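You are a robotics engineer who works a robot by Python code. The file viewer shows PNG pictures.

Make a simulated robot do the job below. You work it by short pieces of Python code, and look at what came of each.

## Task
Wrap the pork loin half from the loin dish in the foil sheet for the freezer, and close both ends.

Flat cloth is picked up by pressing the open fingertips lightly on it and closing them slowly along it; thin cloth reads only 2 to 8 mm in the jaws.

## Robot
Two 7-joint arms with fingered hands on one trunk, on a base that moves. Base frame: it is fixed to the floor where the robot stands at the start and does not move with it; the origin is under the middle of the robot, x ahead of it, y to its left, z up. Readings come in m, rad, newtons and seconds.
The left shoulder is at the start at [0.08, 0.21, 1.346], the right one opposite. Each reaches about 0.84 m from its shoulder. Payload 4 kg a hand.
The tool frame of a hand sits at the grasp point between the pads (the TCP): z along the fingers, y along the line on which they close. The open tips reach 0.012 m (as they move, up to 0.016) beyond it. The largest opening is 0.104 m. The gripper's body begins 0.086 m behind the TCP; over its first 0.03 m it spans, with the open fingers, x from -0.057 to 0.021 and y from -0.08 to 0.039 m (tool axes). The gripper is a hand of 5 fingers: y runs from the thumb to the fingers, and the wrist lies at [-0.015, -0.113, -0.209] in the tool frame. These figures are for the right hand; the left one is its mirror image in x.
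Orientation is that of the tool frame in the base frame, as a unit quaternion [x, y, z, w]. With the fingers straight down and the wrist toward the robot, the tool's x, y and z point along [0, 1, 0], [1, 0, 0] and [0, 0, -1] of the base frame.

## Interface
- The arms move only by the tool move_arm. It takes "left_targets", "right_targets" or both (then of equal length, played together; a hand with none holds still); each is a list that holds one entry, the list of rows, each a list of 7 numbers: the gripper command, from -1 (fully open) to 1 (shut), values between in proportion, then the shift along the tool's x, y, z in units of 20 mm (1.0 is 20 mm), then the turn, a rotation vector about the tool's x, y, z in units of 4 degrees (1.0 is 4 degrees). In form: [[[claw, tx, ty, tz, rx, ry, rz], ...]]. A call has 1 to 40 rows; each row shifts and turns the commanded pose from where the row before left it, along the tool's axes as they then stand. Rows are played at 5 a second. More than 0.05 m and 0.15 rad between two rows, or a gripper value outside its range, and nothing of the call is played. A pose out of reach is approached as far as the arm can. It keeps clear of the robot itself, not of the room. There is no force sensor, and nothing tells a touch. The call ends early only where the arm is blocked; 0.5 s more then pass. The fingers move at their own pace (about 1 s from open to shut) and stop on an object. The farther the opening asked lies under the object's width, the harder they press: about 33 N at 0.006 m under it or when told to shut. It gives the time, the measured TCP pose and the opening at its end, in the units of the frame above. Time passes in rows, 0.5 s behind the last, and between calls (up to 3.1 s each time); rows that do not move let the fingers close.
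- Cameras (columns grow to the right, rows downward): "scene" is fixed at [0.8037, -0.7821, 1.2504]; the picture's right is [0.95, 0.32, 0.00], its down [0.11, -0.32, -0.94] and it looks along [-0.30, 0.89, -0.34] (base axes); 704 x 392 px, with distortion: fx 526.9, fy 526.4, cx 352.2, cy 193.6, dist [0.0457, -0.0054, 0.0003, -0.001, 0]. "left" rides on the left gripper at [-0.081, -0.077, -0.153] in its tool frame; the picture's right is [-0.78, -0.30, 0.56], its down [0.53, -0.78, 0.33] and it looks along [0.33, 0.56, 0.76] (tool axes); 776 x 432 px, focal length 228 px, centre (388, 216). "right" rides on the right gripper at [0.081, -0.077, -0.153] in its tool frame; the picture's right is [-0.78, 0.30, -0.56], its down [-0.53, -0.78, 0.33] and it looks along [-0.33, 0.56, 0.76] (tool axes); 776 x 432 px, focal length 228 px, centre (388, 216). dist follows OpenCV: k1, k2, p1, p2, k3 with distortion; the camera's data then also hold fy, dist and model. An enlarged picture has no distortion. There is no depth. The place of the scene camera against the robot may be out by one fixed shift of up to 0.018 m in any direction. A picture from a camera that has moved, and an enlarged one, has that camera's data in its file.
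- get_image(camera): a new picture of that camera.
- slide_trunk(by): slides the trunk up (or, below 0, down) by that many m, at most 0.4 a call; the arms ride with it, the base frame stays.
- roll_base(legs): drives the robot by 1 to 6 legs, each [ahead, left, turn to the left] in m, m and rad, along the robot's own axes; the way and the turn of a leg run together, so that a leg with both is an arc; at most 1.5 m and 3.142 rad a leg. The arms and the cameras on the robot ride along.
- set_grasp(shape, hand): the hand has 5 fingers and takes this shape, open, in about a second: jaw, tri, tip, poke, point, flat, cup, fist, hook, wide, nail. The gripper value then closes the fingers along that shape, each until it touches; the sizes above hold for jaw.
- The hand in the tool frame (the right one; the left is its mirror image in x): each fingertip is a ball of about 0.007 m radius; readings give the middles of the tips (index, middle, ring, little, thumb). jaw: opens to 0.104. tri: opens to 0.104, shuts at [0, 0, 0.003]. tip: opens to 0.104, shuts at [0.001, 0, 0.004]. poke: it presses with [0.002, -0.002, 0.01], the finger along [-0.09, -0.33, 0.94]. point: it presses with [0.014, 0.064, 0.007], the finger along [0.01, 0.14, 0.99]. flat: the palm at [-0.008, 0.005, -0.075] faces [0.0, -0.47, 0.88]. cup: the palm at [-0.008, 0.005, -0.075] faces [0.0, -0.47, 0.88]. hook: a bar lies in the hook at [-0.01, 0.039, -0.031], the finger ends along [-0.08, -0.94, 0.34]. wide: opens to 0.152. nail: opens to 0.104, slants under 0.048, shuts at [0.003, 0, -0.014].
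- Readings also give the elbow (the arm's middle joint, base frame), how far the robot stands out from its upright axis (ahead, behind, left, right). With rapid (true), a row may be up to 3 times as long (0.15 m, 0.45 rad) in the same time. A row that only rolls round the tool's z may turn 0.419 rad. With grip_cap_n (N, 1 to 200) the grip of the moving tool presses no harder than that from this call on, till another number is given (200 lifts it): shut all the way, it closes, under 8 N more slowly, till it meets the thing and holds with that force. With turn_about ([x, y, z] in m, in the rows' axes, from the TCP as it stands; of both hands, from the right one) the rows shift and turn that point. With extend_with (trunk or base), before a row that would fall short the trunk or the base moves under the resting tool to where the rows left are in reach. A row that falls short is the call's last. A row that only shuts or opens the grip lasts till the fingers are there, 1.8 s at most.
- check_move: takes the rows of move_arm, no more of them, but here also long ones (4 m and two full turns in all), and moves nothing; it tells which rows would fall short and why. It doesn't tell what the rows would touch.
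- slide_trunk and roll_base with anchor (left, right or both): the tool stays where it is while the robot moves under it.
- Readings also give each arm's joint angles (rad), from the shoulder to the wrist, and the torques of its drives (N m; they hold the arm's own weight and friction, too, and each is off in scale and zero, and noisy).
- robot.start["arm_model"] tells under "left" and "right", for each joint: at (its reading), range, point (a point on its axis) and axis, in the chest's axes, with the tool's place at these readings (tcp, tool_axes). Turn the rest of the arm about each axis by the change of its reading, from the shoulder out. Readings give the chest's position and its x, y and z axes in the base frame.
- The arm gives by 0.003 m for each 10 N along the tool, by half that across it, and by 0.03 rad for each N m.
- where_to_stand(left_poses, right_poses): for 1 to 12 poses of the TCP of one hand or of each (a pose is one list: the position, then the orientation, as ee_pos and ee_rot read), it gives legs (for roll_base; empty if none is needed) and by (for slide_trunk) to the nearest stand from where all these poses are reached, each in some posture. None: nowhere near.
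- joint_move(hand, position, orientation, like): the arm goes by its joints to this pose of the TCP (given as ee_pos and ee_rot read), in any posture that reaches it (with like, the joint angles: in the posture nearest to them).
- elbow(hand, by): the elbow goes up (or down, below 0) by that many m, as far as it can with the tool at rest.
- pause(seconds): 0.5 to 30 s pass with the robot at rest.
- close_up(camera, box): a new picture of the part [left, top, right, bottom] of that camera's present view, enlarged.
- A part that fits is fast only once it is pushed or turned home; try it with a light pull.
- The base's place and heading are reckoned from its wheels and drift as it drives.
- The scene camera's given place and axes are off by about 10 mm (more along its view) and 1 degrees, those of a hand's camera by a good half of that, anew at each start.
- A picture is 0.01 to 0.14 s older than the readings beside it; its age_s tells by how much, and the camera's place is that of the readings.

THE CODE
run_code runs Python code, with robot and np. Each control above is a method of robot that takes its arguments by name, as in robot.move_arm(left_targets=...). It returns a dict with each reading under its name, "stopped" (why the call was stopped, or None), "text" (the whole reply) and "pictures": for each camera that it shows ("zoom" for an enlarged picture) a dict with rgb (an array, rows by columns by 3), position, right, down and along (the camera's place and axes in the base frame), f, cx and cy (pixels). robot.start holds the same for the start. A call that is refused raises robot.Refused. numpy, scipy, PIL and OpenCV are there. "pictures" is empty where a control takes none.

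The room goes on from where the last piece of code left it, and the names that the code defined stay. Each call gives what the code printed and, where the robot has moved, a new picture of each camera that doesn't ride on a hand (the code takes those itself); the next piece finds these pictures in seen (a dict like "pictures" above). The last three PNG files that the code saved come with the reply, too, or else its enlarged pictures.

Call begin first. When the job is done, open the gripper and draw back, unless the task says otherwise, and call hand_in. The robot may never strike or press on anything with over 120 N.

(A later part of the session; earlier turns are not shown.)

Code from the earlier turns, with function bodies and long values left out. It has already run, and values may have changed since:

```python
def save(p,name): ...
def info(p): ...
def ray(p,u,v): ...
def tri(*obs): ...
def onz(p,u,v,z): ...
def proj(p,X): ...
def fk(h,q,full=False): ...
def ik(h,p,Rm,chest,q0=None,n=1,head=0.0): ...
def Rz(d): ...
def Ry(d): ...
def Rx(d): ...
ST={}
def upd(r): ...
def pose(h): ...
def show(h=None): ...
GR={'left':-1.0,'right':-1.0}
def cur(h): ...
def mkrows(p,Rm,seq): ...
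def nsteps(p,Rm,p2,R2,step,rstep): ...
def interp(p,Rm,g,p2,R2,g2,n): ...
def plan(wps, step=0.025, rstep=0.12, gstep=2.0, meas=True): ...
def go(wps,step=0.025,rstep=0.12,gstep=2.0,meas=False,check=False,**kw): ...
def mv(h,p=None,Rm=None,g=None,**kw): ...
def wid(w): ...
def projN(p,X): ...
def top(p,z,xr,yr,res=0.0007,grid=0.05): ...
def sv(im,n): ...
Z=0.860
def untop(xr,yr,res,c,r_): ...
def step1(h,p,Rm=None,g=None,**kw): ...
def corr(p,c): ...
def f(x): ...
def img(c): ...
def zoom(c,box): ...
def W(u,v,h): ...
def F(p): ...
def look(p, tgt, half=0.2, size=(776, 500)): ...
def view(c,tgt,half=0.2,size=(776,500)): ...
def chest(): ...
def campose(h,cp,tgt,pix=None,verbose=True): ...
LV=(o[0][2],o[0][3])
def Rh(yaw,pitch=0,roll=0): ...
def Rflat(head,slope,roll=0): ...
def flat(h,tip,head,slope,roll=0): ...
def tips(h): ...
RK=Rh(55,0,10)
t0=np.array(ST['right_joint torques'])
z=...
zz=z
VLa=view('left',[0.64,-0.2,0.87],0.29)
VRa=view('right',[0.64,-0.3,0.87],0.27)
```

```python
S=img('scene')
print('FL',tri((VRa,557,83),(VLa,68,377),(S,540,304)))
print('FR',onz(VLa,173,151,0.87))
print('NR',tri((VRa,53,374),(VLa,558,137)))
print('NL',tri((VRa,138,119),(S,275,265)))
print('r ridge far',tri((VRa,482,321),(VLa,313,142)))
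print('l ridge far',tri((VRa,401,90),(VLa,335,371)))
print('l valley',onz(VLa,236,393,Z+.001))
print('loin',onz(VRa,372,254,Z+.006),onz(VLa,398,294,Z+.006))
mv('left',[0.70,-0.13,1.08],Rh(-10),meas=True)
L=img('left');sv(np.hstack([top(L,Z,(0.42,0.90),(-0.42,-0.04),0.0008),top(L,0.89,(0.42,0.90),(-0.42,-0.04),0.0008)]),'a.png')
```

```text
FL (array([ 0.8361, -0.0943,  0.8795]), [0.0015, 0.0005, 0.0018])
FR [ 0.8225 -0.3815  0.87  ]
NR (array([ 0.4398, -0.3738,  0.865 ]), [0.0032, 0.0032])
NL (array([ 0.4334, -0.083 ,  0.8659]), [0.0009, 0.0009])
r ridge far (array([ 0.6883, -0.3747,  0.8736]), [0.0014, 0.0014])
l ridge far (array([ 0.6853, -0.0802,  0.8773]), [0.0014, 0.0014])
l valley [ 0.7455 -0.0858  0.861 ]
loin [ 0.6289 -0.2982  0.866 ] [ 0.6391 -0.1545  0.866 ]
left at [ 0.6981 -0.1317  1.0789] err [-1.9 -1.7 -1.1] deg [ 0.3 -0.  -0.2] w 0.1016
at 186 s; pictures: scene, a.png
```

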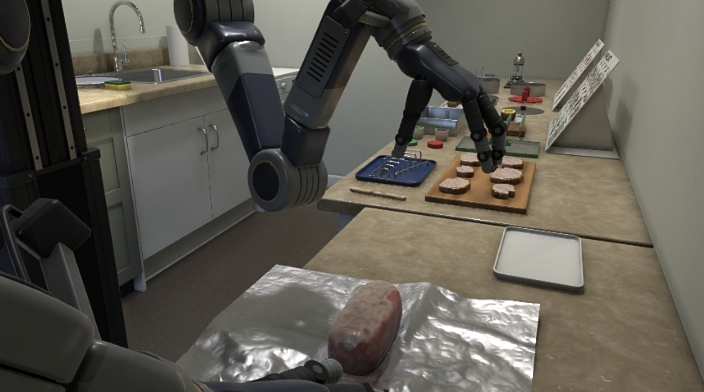

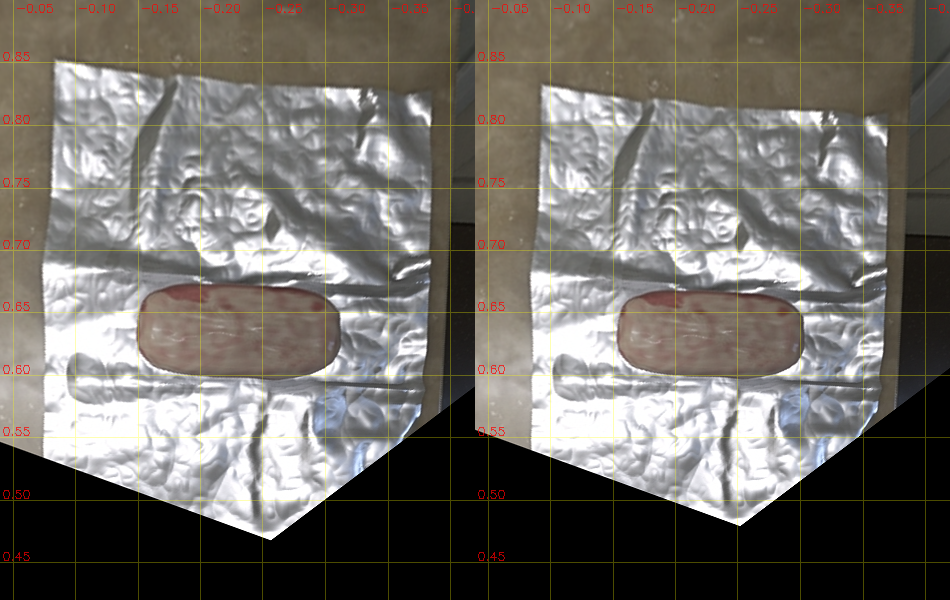

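```python
mv('left',[0.76,0.02,1.03],Rh(-55),meas=True)
r=upd(robot.set_grasp(shape='flat',hand='left'));GR['left']=-1
go({'left':[flat('left',[0.86,-0.07,0.92],-78,24,0),flat('left',[0.86,-0.075,0.88],-80,22,0)]},meas=True,step=0.015)
go({'left':[flat('left',[0.86,-0.078,0.869],-80,21,0)]},meas=True,step=0.005)
show('left');print(tips('left'))
a=view('left',[0.82,-0.09,0.875],0.09,(776,400))
go({'left':[flat('left',[0.846,-0.122,0.869],-80,20,0)]},step=0.005)
print(tips('left'))
b=view('left',[0.82,-0.09,0.875],0.09,(776,400))
sv(np.vstack([a['rgb'],b['rgb']]),'left.png');save(zoom('scene',[440,200,640,350]),'zs.png')
```

```text
left at [0.7598 0.0229 1.0304] err [-0.2  2.9  0.4] deg [0.1 0.4 0. ] w 0.1016
left at [0.8329 0.0251 0.8496] err [ 1.2 -0.4  0.4] deg [-0.4 -0.3 -0.3] w 0.0001
left at [0.8314 0.0227 0.8365] err [-0.4  0.8  0.1] deg [-0.   0.3  0.1] w 0.0001
left [0.8314 0.0227 0.8365] y [ 0.175 -0.977  0.122] z [ 0.017 -0.121 -0.993] w 0.0001 q [0.246, 1.025, 0.194, 0.346, 0.592, -1.517, -1.808] tq [0.4, 22.55, 0.39, 4.04, 1.5, -0.17, 0.02] el [0.5337, 0.0641, 1.0699]
t 193.3 stopped None
[[ 0.8368 -0.0677  0.8678]
 [ 0.859  -0.0772  0.8675]
 [ 0.8805 -0.0646  0.8718]
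 [ 0.8976 -0.0371  0.8818]
 [ 0.8013 -0.0339  0.8905]]
left at [ 0.8186 -0.0229  0.8343] err [ 0.7 -0.2 -0.3] deg [0.2 0.1 0.1] w 0.0001
[[ 0.824  -0.1125  0.8681]
 [ 0.8461 -0.1224  0.8668]
 [ 0.8676 -0.1097  0.8711]
 [ 0.8846 -0.0821  0.8807]
 [ 0.7882 -0.0787  0.8889]]
at 196 s; pictures: scene, left.png, zs.png
```

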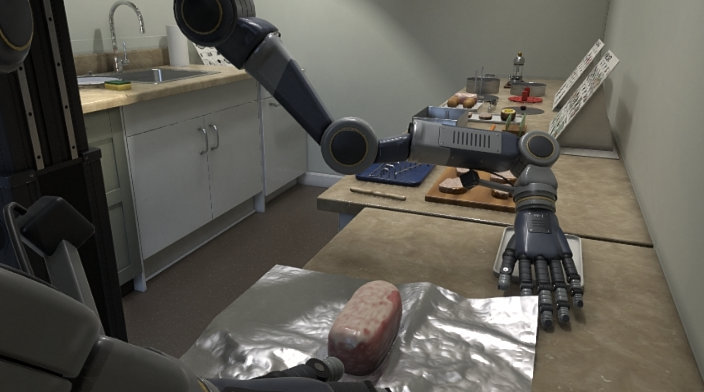

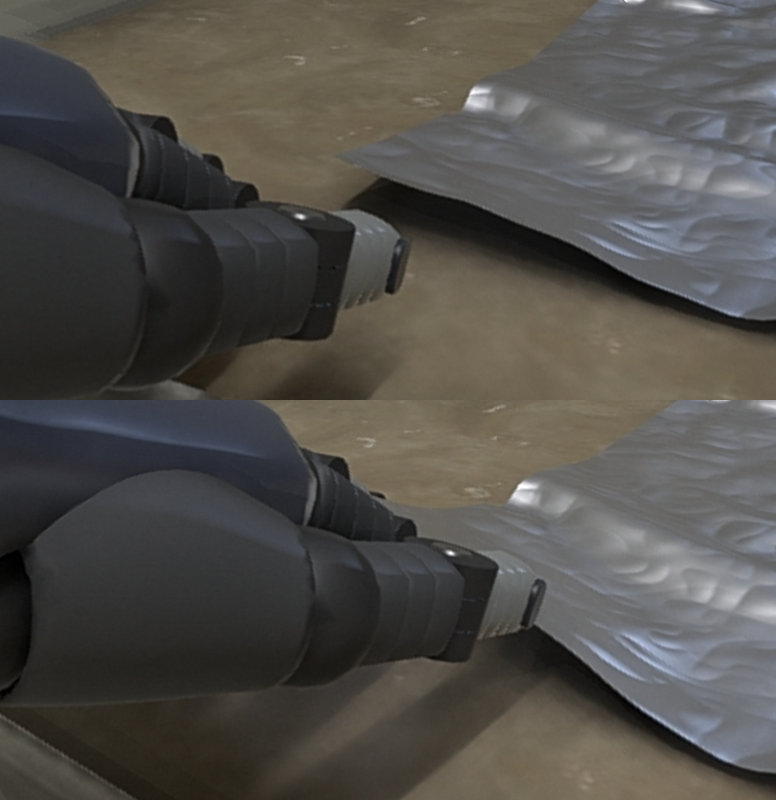

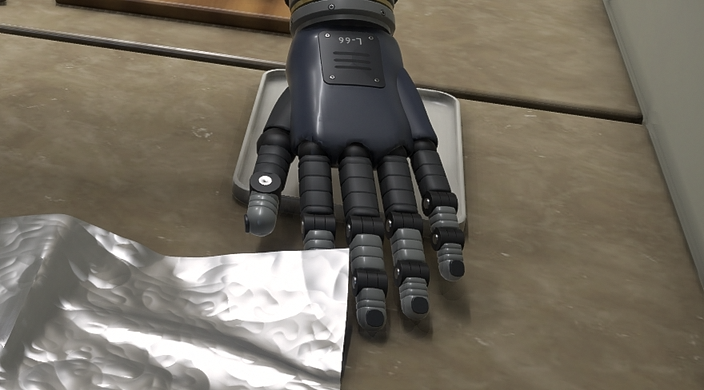

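```python
go({'left':[flat('left',[0.825,-0.122,0.871],-86,18,0),flat('left',[0.795,-0.122,0.876],-88,16,5),flat('left',[0.795,-0.122,0.908],-88,12,32)]},step=0.006,rstep=0.05,meas=True)
show('left');print(tips('left'))
save(view('left',[0.75,-0.10,0.885],0.12),'left.png');save(zoom('scene',[380,200,640,392]),'zs.png')
save(view('right',[0.72,-0.25,0.89],0.2),'right.png')
```

```text
left at [ 0.8163 -0.0249  0.8643] err [-2.3  0.3  0. ] deg [ 0.  -0.2 -0.1] w 0.0001
left [ 0.8163 -0.0249  0.8643] y [-0.218 -0.954  0.204] z [ 0.481 -0.287 -0.828] w 0.0001 q [0.162, 0.691, 0.258, 0.901, 0.841, -1.621, -2.264] tq [-0.15, 18.84, -0.07, 4.03, 1.76, 0.0, 0.1] el [0.4765, 0.036, 1.0042]
t 199.6 stopped None
[[ 0.7769 -0.1066  0.8954]
 [ 0.7924 -0.1218  0.906 ]
 [ 0.8114 -0.1145  0.9212]
 [ 0.8285 -0.0909  0.9385]
 [ 0.7474 -0.062   0.8943]]
at 200 s; pictures: scene, left.png, zs.png, right.png
```

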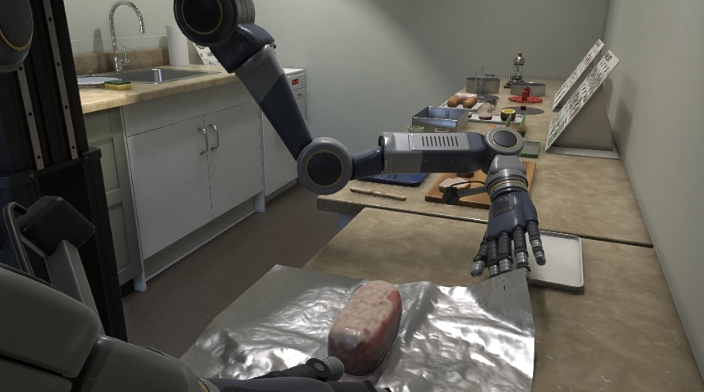

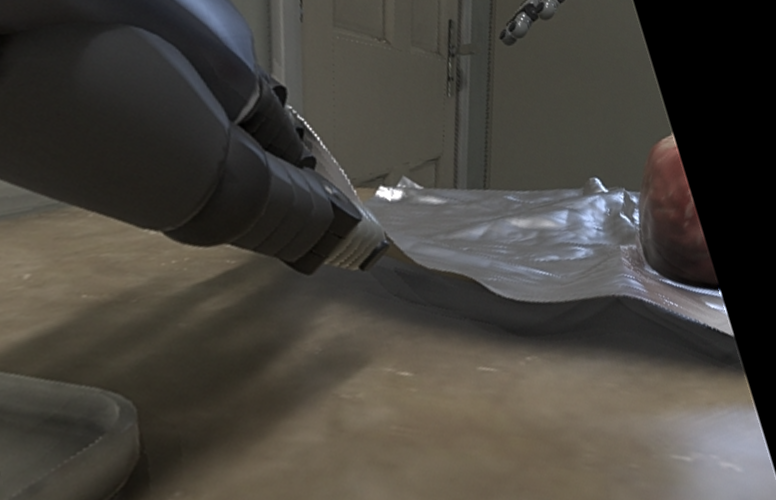

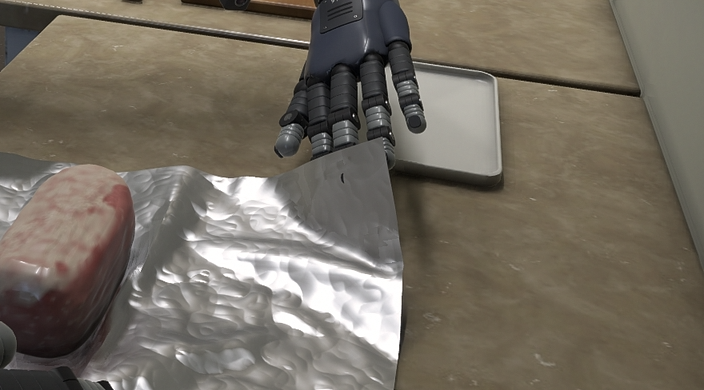

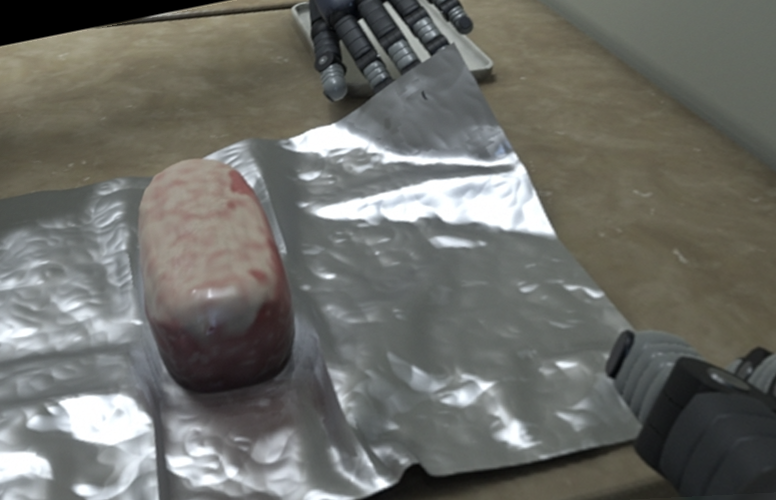

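```python
def tipsat(h,pr): return pr[0]+np.array(ST[h+'_fingertips'])@pr[1].T
w=flat('left',[0.782,-0.123,0.905],-88,8,45);print(tipsat('left',w))
go({'left':[w]},step=0.006,rstep=0.05,meas=True)
show('left');print(tips('left'))
save(view('left',[0.75,-0.10,0.885],0.10),'left.png');save(zoom('scene',[380,200,640,392]),'zs.png')
```

```text
[[ 0.7703 -0.1083  0.8886]
 [ 0.7825 -0.1232  0.9032]
 [ 0.798  -0.1155  0.9217]
 [ 0.8119 -0.0914  0.941 ]
 [ 0.7438 -0.063   0.8784]]
left at [ 0.8204 -0.0301  0.8616] err [ 1.3 -0.  -0.7] deg [0.1 0.3 0.2] w 0.0001
left [ 0.8204 -0.0301  0.8616] y [-0.296 -0.933  0.206] z [ 0.634 -0.353 -0.688] w 0.0001 q [0.159, 0.613, 0.302, 0.927, 0.96, -1.571, -2.506] tq [-0.24, 16.93, -0.09, 4.52, 1.99, -0.03, 0.1] el [0.4532, 0.0303, 0.9911]
t 201.0 stopped None
[[ 0.7719 -0.1085  0.8881]
 [ 0.7842 -0.1234  0.9026]
 [ 0.7998 -0.1157  0.921 ]
 [ 0.8138 -0.0916  0.9403]
 [ 0.7452 -0.0633  0.8781]]
at 201 s; pictures: scene, left.png, zs.png
```

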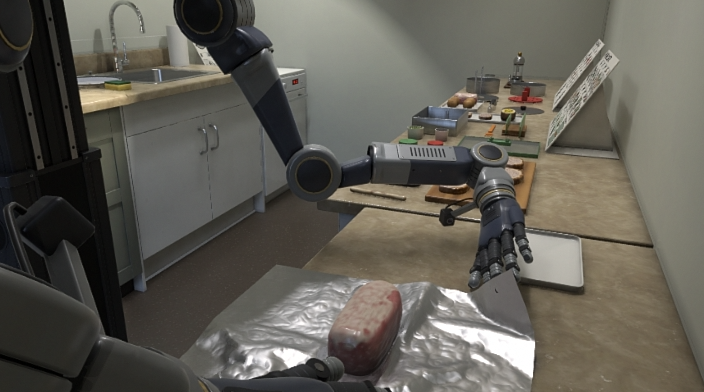

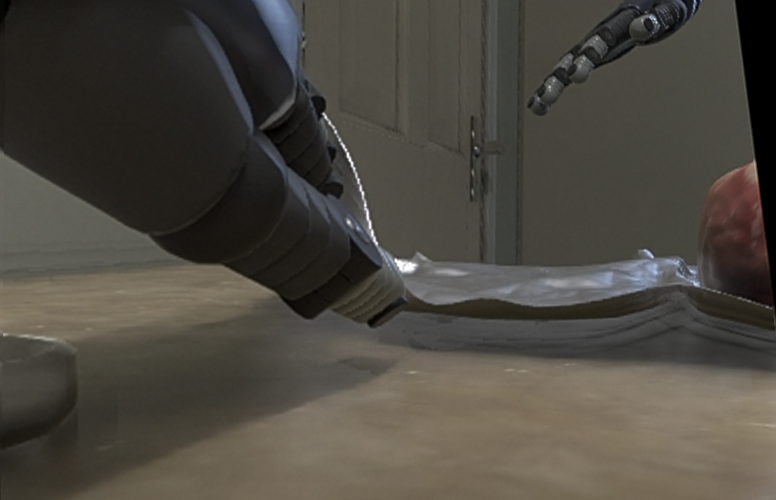

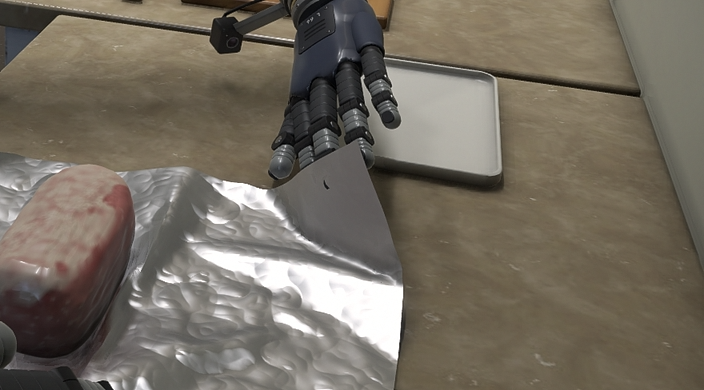

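```python
w=flat('left',[0.788,-0.130,0.935],-89,9,55);print(tipsat('left',w))
go({'left':[w]},step=0.005,rstep=0.05,meas=True)
show('left');print(tips('left'))
a=view('left',[0.75,-0.10,0.90],0.10);save(a,'left.png');print(a['position']);save(zoom('scene',[380,200,640,392]),'zs.png')
```

```text
[[ 0.7799 -0.1145  0.9172]
 [ 0.7888 -0.1302  0.9333]
 [ 0.8012 -0.1236  0.9544]
 [ 0.8126 -0.1004  0.9764]
 [ 0.7574 -0.0679  0.9038]]
left at [ 0.8361 -0.0395  0.9024] err [ 0.4 -1.4  0.8] deg [-0.3 -0.1 -0.3] w 0.0001
left [ 0.8361 -0.0395  0.9024] y [-0.373 -0.918  0.132] z [ 0.729 -0.379 -0.57 ] w 0.0001 q [0.138, 0.621, 0.3, 1.002, 1.014, -1.573, -2.606] tq [-0.17, 17.3, -0.28, 4.2, 1.94, -0.01, 0.12] el [0.4553, 0.0267, 0.9894]
t 203.1 stopped None
[[ 0.7799 -0.1155  0.9183]
 [ 0.7886 -0.1312  0.9345]
 [ 0.801  -0.1245  0.9556]
 [ 0.8125 -0.1013  0.9774]
 [ 0.7576 -0.0689  0.9046]]
[0.7104 0.0984 0.9098]
at 203 s; pictures: scene, left.png, zs.png
```

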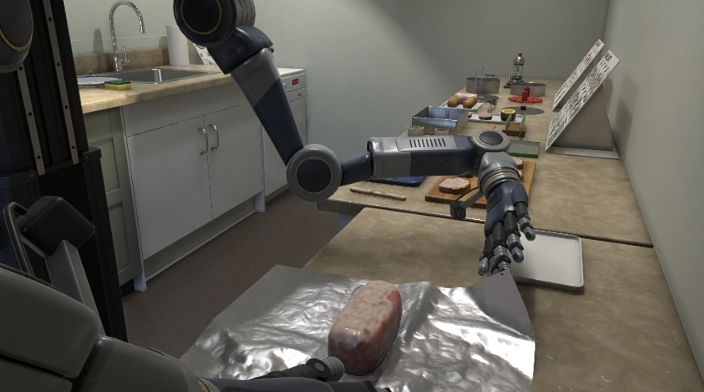

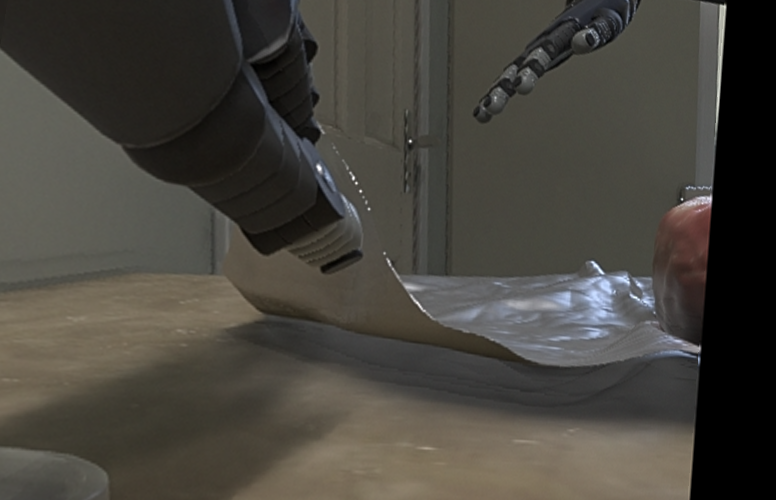

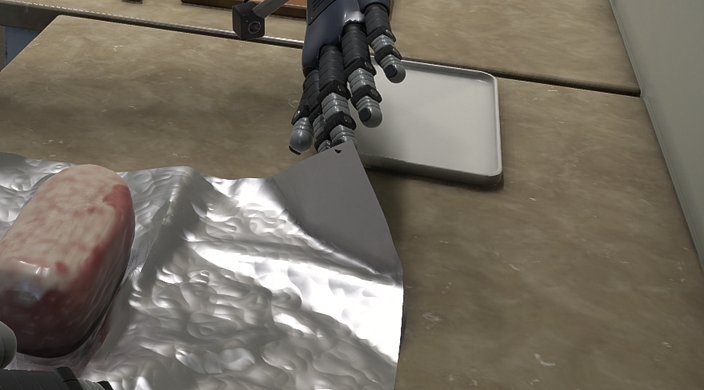

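```python
ws=[flat('left',[0.789,-0.132,0.910],-89,9,50),flat('left',[0.790,-0.165,0.902],-89,8,42)]
print(tipsat('left',ws[-1]))
go({'left':ws},step=0.005,rstep=0.05,meas=True)
a=view('left',[0.75,-0.12,0.89],0.11,(776,400))
ws=[flat('left',[0.778,-0.205,0.897],-89,7,33)]
go({'left':ws},step=0.005,rstep=0.05)
show('left');print(tips('left'))
b=view('left',[0.74,-0.13,0.89],0.12,(776,400));sv(np.vstack([a['rgb'],b['rgb']]),'left.png');save(zoom('scene',[340,200,640,392]),'zs.png')
save(view('right',[0.72,-0.25,0.89],0.2),'right.png')
```

```text
[[ 0.7776 -0.1502  0.8862]
 [ 0.7904 -0.1652  0.9002]
 [ 0.8069 -0.1577  0.9179]
 [ 0.822  -0.1337  0.9363]
 [ 0.7511 -0.1047  0.8773]]
left at [ 0.8259 -0.0688  0.858 ] err [0.1 3.7 0.8] deg [ 0.2 -0.4 -0. ] w 0.0001
left at [ 0.8035 -0.112   0.8444] err [-0.9  0.8 -1.1] deg [0.  0.2 0.1] w 0.0001
left [ 0.8035 -0.112   0.8444] y [-0.237 -0.929  0.284] z [ 0.486 -0.366 -0.794] w 0.0001 q [-0.003, 0.581, 0.267, 0.953, 0.948, -1.484, -2.239] tq [0.1, 17.41, -0.27, 4.44, 1.86, 0.01, 0.07] el [0.4464, 0.0046, 0.9864]
t 209.8 stopped None
[[ 0.7623 -0.19    0.882 ]
 [ 0.7775 -0.2045  0.8941]
 [ 0.7964 -0.1962  0.9088]
 [ 0.8137 -0.1715  0.9242]
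 [ 0.7336 -0.1453  0.8766]]
at 210 s; pictures: scene, left.png, zs.png, right.png
```

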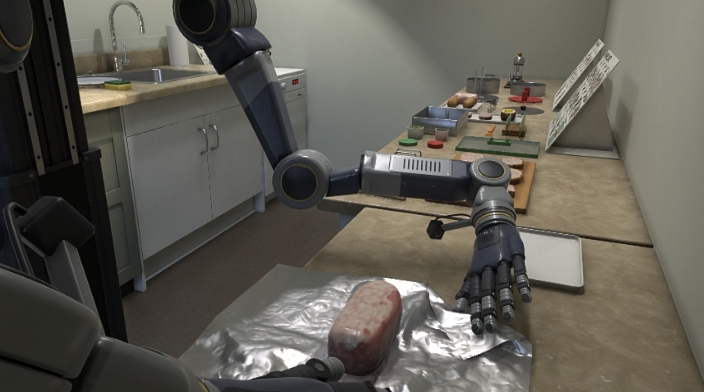

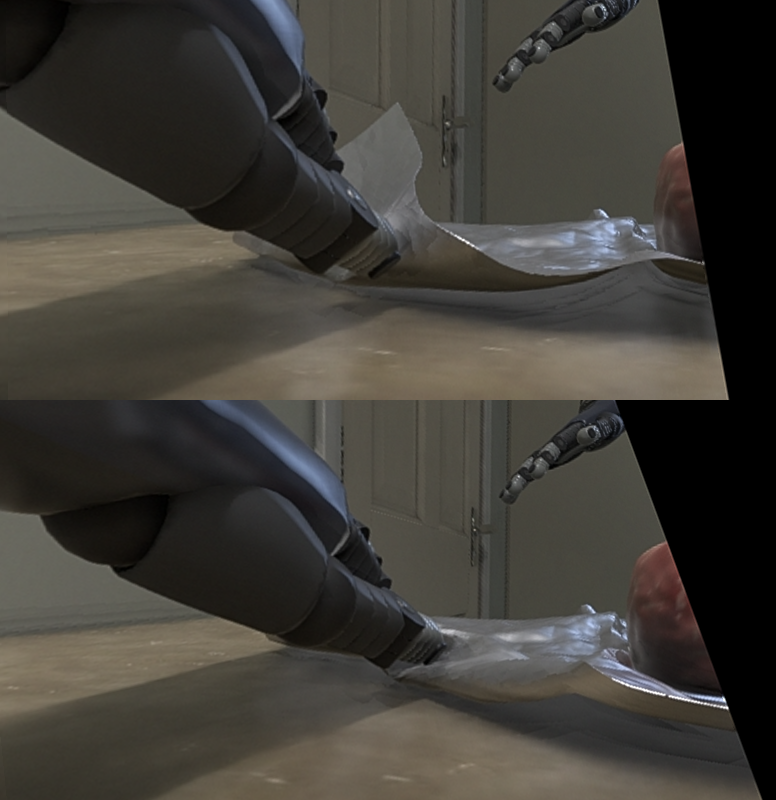

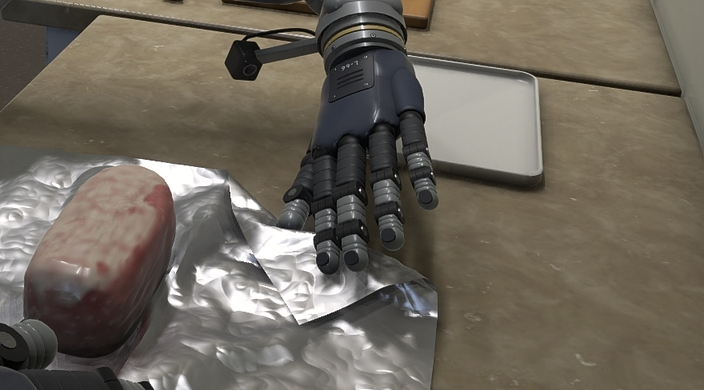

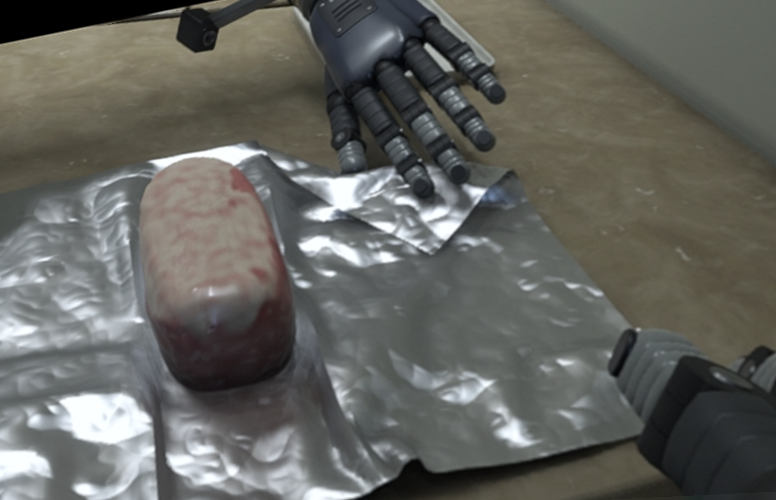

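```python
go({'left':[flat('left',[0.785,-0.19,0.93],-88,12,25),flat('left',[0.80,-0.10,0.98],-70,30,0)]},step=0.012,meas=True)
VLa=view('left',[0.76,-0.18,0.87],0.12);VRa=view('right',[0.76,-0.18,0.87],0.12);zs=zoom('scene',[380,240,600,392])
save(VLa,'left.png');save(VRa,'right.png');save(zs,'zs.png')
```

```text
left at [ 0.7543 -0.0008  0.9653] err [0.7 2.1 1.4] deg [-0.1 -0.4 -0.1] w 0.0001
at 213 s; pictures: scene, left.png, right.png, zs.png
```

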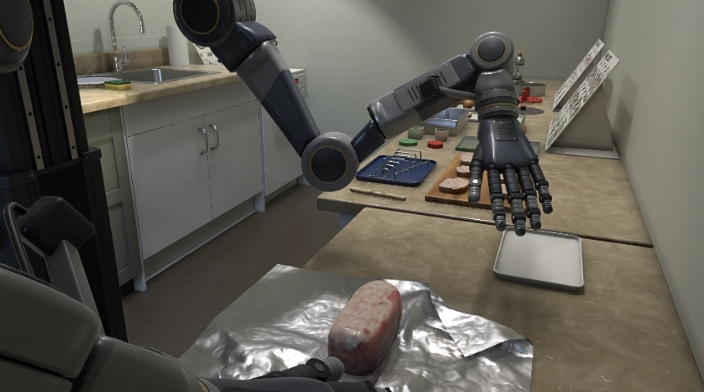

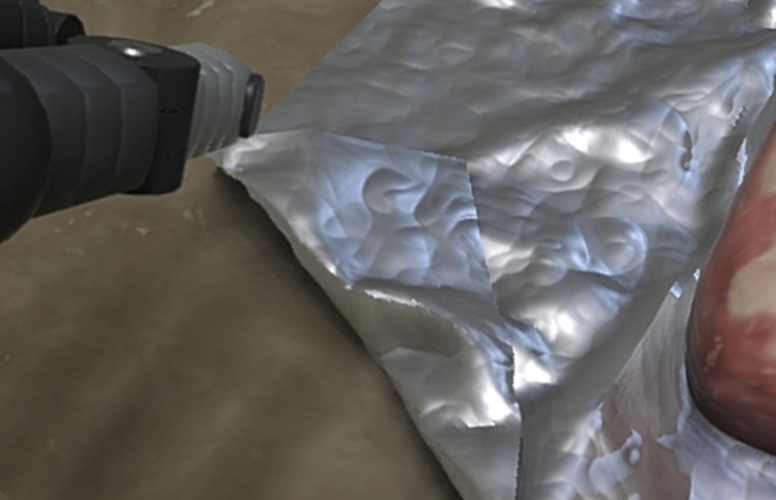

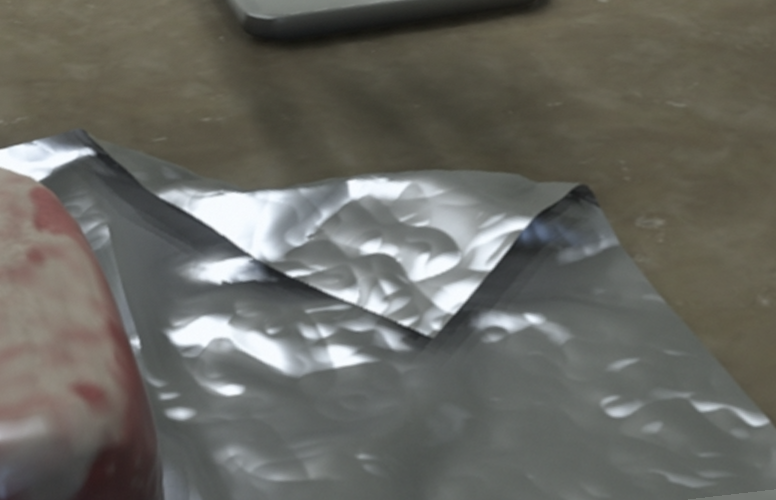

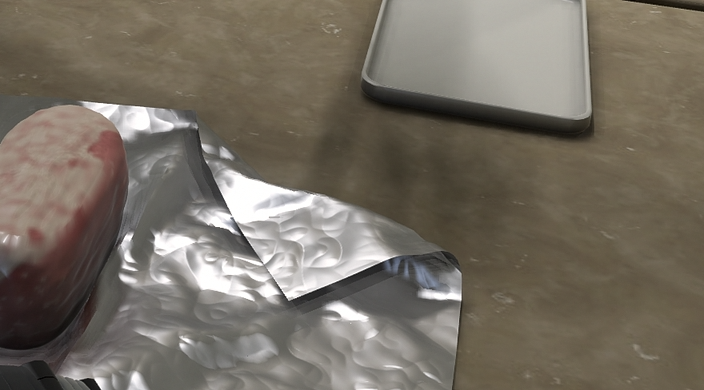

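```python
print('corner',tri((VLa,467,160),(VRa,431,338),(zs,289,301)))
print('fold far end',tri((VLa,222,150),(VRa,585,184),(zs,447,252)))
print('kink far edge',tri((VLa,312,129),(VRa,525,227),(zs,400,256)))
print('fold near end',tri((VRa,84,131),(zs,194,111)))
print('kink left edge',tri((VRa,157,194),(zs,203,160),(VLa,520,410)))
```

```text
corner (array([ 0.7539, -0.2304,  0.8694]), [0.0015, 0.0011, 0.0019])
fold far end (array([ 0.822 , -0.1867,  0.8822]), [0.0011, 0.0024, 0.0031])
kink far edge (array([ 0.7978, -0.2036,  0.8847]), [0.0023, 0.0029, 0.0009])
fold near end (array([ 0.6839, -0.1028,  0.8879]), [0.0006, 0.0006])
kink left edge (array([ 0.6979, -0.136 ,  0.8783]), [0.0014, 0.0025, 0.0013])
at 213 s; pictures: none, as the robot has not moved
```

```python
mv('left',[0.80,0.09,1.0],LV[1],meas=True)
r=upd(robot.set_grasp(shape='jaw',hand='left'));GR['left']=-1
r=upd(robot.set_grasp(shape='jaw',hand='right'));GR['right']=-1
mv('right',[0.72,-0.42,1.0],Rh(70,-10),g=wid(0.04),meas=True)
TH=np.array(ST['right_fingertips'])[4];print(ST['right_fingertips'])
def thumb(h,p,Rm): return (np.array(p,float)-Rm@np.array(ST[h+'_fingertips'])[4],Rm)
RU=Rh(95,-25)
for p in [(0.79,-0.235,0.872),(0.80,-0.16,0.91)]:
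    w=thumb('right',p,RU);print(ik('right',*w,chest(),ST['right_joint angles']),tipsat('right',w))
go({'right':[thumb('right',(0.79,-0.25,0.93),RU)]},meas=True)
go({'right':[thumb('right',(0.788,-0.232,0.885),RU)]},meas=True,step=0.01)
show('right');print(tips('right'))
save(view('left',[0.77,-0.19,0.89],0.12),'left.png');save(view('right',[0.78,-0.2,0.88],0.09),'right.png')
```

```text
left at [0.8002 0.088  1.0005] err [ 0.2 -2.   0.5] deg [-0.   0.2  0.5] w 0.0001
right at [ 0.7187 -0.4206  1.0006] err [-1.3 -0.6  0.6] deg [-0.1 -0.1 -0.1] w 0.0508
[[0.0052, 0.0398, 0.004], [-0.0112, 0.028, 0.004], [-0.0272, 0.0312, 0.0009], [-0.0424, 0.0332, -0.0122], [0.0003, -0.0296, 0.0031]]
(np.float64(2.456461402595611e-05), array([ 0.195 ,  0.9615, -0.7764,  0.5641,  1.7233, -1.3971, -1.6716])) [[ 0.7796 -0.1724  0.9005]
 [ 0.7969 -0.1816  0.8955]
 [ 0.8127 -0.1786  0.8997]
 [ 0.8281 -0.181   0.9124]
 [ 0.79   -0.235   0.872 ]]
(np.float64(2.5392913556677626e-05), array([ 0.0376,  1.0415, -0.7567,  0.5425,  1.7322, -1.3095, -1.5534])) [[ 0.7896 -0.0974  0.9385]
 [ 0.8069 -0.1066  0.9335]
 [ 0.8227 -0.1036  0.9377]
 [ 0.8381 -0.106   0.9504]
 [ 0.8    -0.16    0.91  ]]
right at [ 0.7904 -0.225   0.9441] err [ 2.3 -0.4 -1.2] deg [ 0.2  0.1 -0.1] w 0.0405
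right at [ 0.7864 -0.2069  0.9002] err [-0.2  0.2  0.2] deg [ 0.2  0.2 -0. ] w 0.0405
right [ 0.7864 -0.2069  0.9002] y [-0.077  0.901  0.426] z [-0.04   0.424 -0.905] w 0.0405 q [0.232, 0.967, -0.831, 0.646, 1.758, -1.388, -1.613] tq [0.61, 20.24, 1.92, 4.72, 0.82, 0.03, -0.01] el [0.5227, -0.4789, 1.0632]
t 224.4 stopped None
[[ 0.7782 -0.1818  0.9087]
 [ 0.7955 -0.18    0.9081]
 [ 0.8114 -0.1796  0.9105]
 [ 0.8278 -0.1808  0.924 ]
 [ 0.7877 -0.2317  0.8851]]
at 226 s; pictures: scene, left.png, right.png
```

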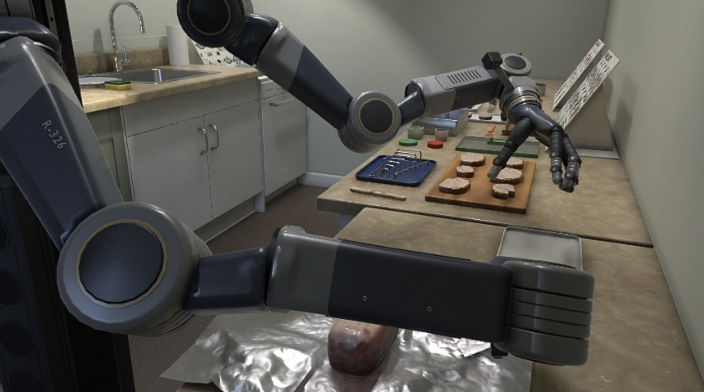

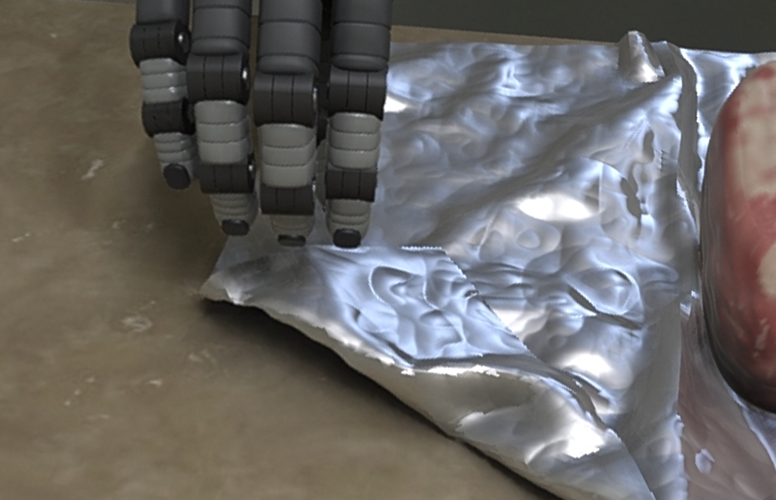

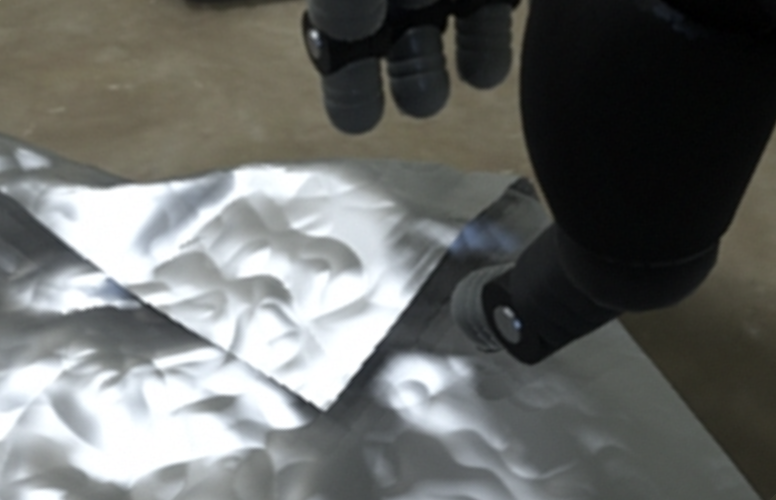

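```python
RU=Rh(95,-33)
go({'right':[thumb('right',(0.789,-0.230,0.871),RU),thumb('right',(0.788,-0.197,0.872),RU),thumb('right',(0.788,-0.187,0.884),RU)]},meas=True,step=0.005)
show('right');print(tips('right'))
save(view('left',[0.77,-0.19,0.89],0.12),'left.png');save(view('right',[0.78,-0.2,0.88],0.09),'right.png')
```

```text
right at [ 0.7878 -0.1641  0.9045] err [1.  0.4 2.2] deg [-0.2 -0.1 -0.1] w 0.0405
right [ 0.7878 -0.1641  0.9045] y [-0.072  0.838  0.541] z [-0.044  0.539 -0.841] w 0.0405 q [0.126, 0.951, -0.737, 0.546, 1.833, -1.367, -1.7] tq [0.89, 20.18, 1.48, 4.99, 0.82, -0.06, -0.01] el [0.529, -0.451, 1.0561]
t 231.4 stopped None
[[ 0.7797 -0.1403  0.9163]
 [ 0.797  -0.1385  0.9158]
 [ 0.8129 -0.1384  0.9181]
 [ 0.8294 -0.1414  0.9313]
 [ 0.789  -0.1867  0.8863]]
at 233 s; pictures: scene, left.png, right.png
```

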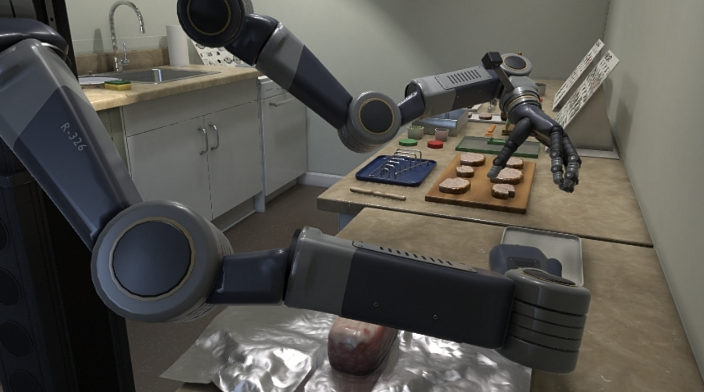

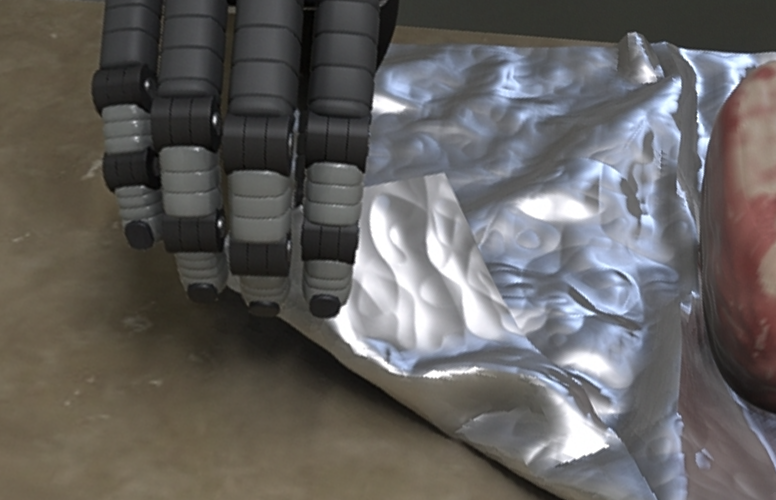

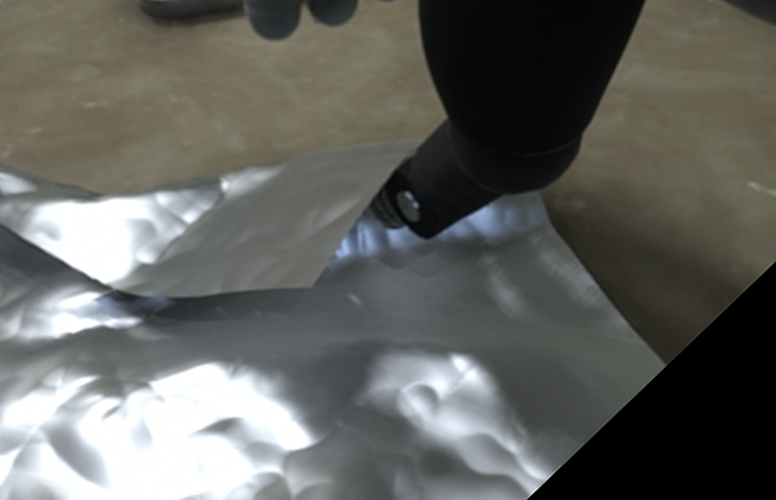

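```python
go({'right':[thumb('right',(0.781,-0.184,0.890),RU)]},meas=True,step=0.005)
p0=np.array([0.781,-0.184,0.890]);pT=p0-RU@np.array([0,-0.007,0.003])
mv('right',pT,RU,g=1,gstep=0.2,grip_cap_n=15)
upd(robot.pause(seconds=0.5))
show('right');print(tips('right'))
a=view('right',[0.78,-0.18,0.89],0.09,(776,400))
mv('right',pT+[0.008,0.018,0.018],Rh(92,-20),step=0.005,rstep=0.05)
print(tips('right'))
b=view('right',[0.78,-0.18,0.89],0.09,(776,400));sv(np.vstack([a['rgb'],b['rgb']]),'right.png')
save(view('left',[0.77,-0.17,0.89],0.12),'left.png')
```

```text
right at [ 0.7785 -0.1624  0.9079] err [-1.3 -0.9 -0.4] deg [-0.1 -0.   0.3] w 0.0405
right at [ 0.7789 -0.182   0.8949] err [-1.7 -2.2 -1.4] deg [0.2 0.2 0.4] w 0.0053
right [ 0.7788 -0.1819  0.895 ] y [-0.078  0.833  0.547] z [-0.054  0.545 -0.837] w 0.0003 q [0.166, 0.92, -0.73, 0.567, 1.819, -1.4, -1.719] tq [0.32, 20.63, 1.64, 4.78, 0.87, -0.2, -0.06] el [0.5224, -0.4598, 1.0525]
t 238.3 stopped None
[[ 0.7725 -0.1773  0.8931]
 [ 0.789  -0.1768  0.8906]
 [ 0.8062 -0.1785  0.8948]
 [ 0.8221 -0.1827  0.9061]
 [ 0.7794 -0.1871  0.8855]]
right at [ 0.788  -0.1638  0.9141] err [-0.6 -2.  -0.2] deg [-0.1 -0.   0.2] w 0.0003
[[ 0.7782 -0.1612  0.9109]
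 [ 0.7977 -0.1591  0.9101]
 [ 0.8156 -0.162   0.9139]
 [ 0.831  -0.1644  0.9262]
 [ 0.7884 -0.1676  0.9085]]
at 242 s; pictures: scene, right.png, left.png
```

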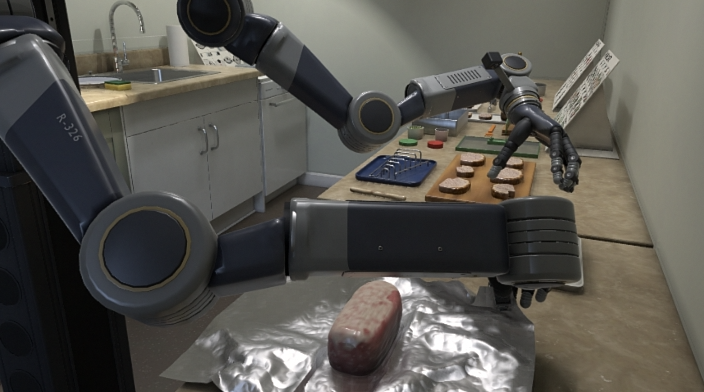

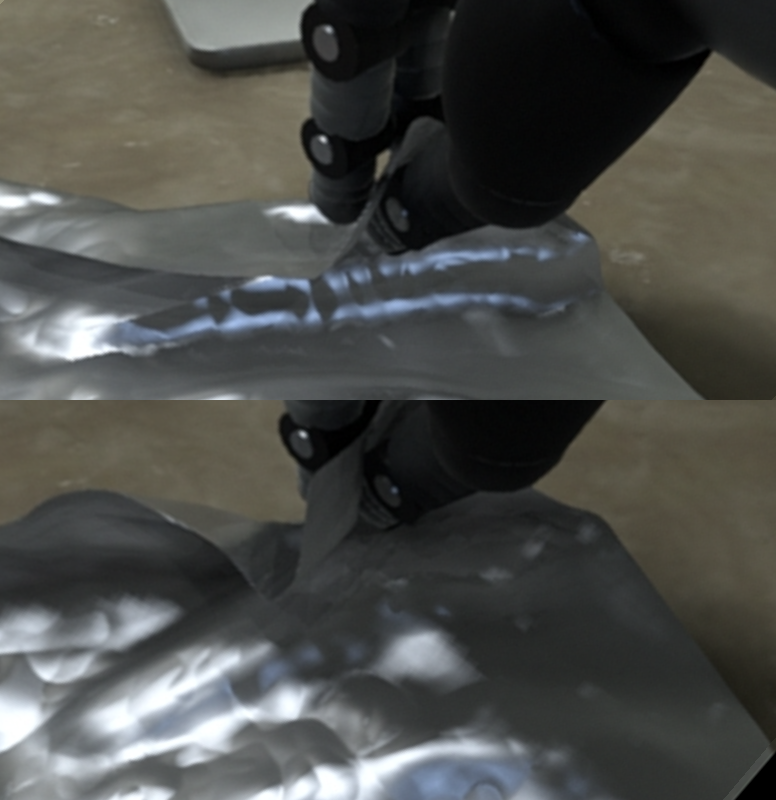

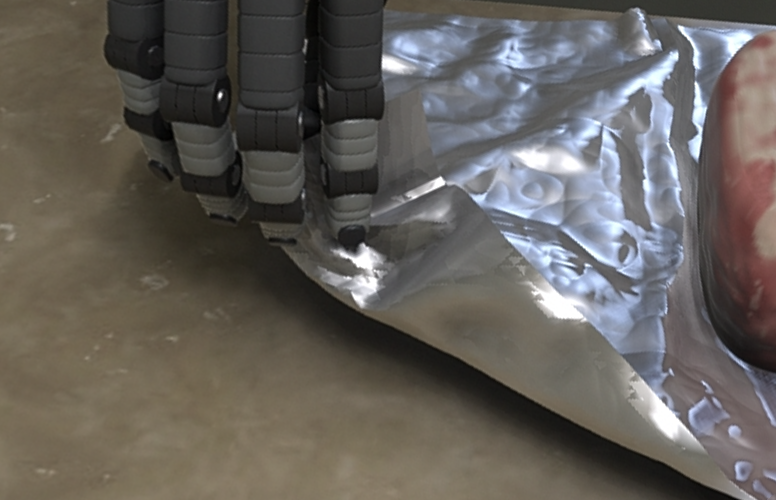

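```python
go({'right':[([0.790,-0.150,0.925],Rh(70,-10)),([0.790,-0.138,0.925],Rh(40,0)),([0.792,-0.135,0.92],Rh(20,5))]},step=0.005,rstep=0.08)
show('right');print(tips('right'))
save(view('left',[0.76,-0.17,0.89],0.14),'left.png');save(view('right',[0.76,-0.14,0.89],0.14),'right.png')
```

```text
right at [ 0.7902 -0.1356  0.9183] err [-1.8 -0.6 -1.7] deg [-0.2 -0.3  0.3] w 0.0003
right [ 0.7902 -0.1356  0.9183] y [ 0.935  0.345 -0.084] z [-0.077 -0.034 -0.996] w 0.0003 q [0.037, 1.03, -1.133, 1.185, 0.564, -1.258, 0.646] tq [0.18, 20.04, 3.39, 3.31, -0.28, 0.89, -0.01] el [0.5498, -0.4349, 1.083]
t 248.2 stopped None
[[ 0.7881 -0.1261  0.9141]
 [ 0.7951 -0.1443  0.9128]
 [ 0.8003 -0.1613  0.9179]
 [ 0.8079 -0.1748  0.9304]
 [ 0.7862 -0.137   0.9155]]
at 250 s; pictures: scene, left.png, right.png
```

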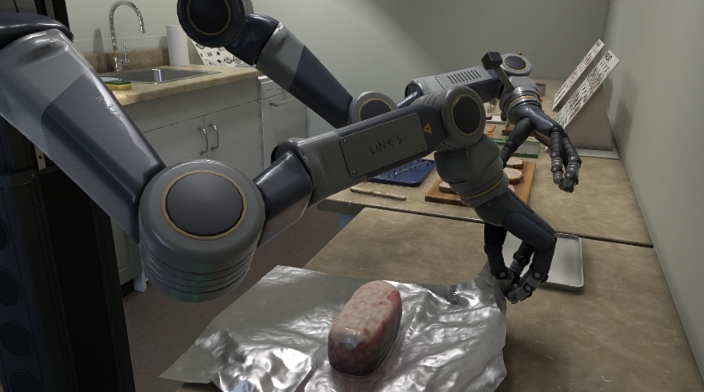

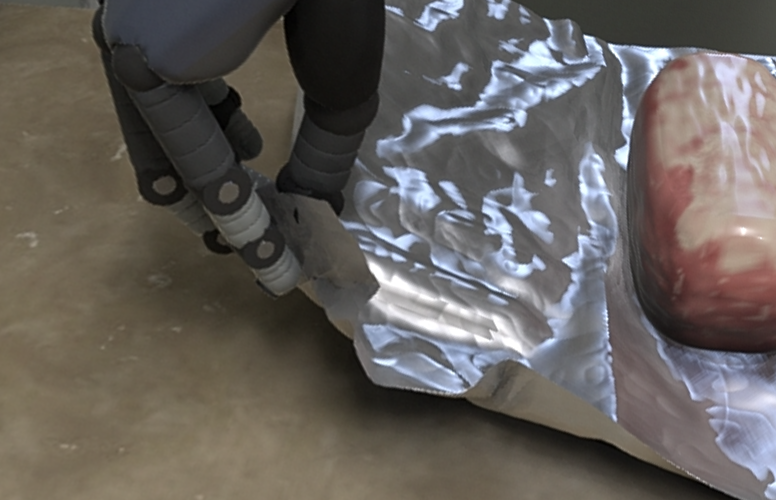

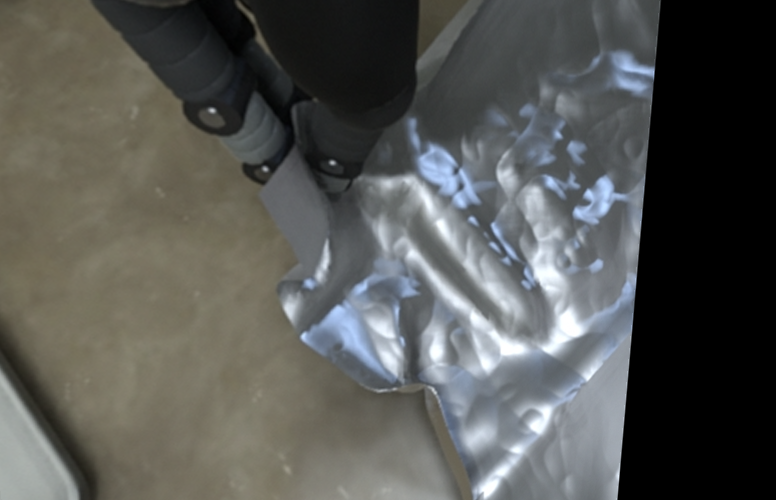

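```python
go({'right':[([0.775,-0.138,0.955],Rh(12,5)),([0.745,-0.14,0.985],Rh(8,0))]},step=0.006,rstep=0.08)
show('right');print(tips('right'))
save(view('left',[0.72,-0.2,0.92],0.22),'left.png');save(img('right'),'right.png');save(zoom('scene',[300,180,620,392]),'zs.png')
```

```text
right at [ 0.7428 -0.1409  0.984 ] err [-2.2 -0.9 -1. ] deg [-0.2 -0.3  0.3] w 0.0003
right [ 0.7428 -0.1409  0.984 ] y [0.99  0.144 0.004] z [ 0.005 -0.004 -1.   ] w 0.0003 q [0.054, 1.038, -1.14, 1.504, 0.408, -1.562, 0.984] tq [0.48, 18.11, 3.09, 2.51, -0.47, 0.67, -0.04] el [0.5523, -0.4374, 1.0871]
t 254.9 stopped None
[[ 0.7458 -0.1361  0.9793]
 [ 0.7467 -0.1509  0.9785]
 [ 0.7474 -0.1681  0.9836]
 [ 0.7509 -0.1831  0.9963]
 [ 0.7391 -0.1423  0.9812]]
at 256 s; pictures: scene, left.png, right.png, zs.png
```

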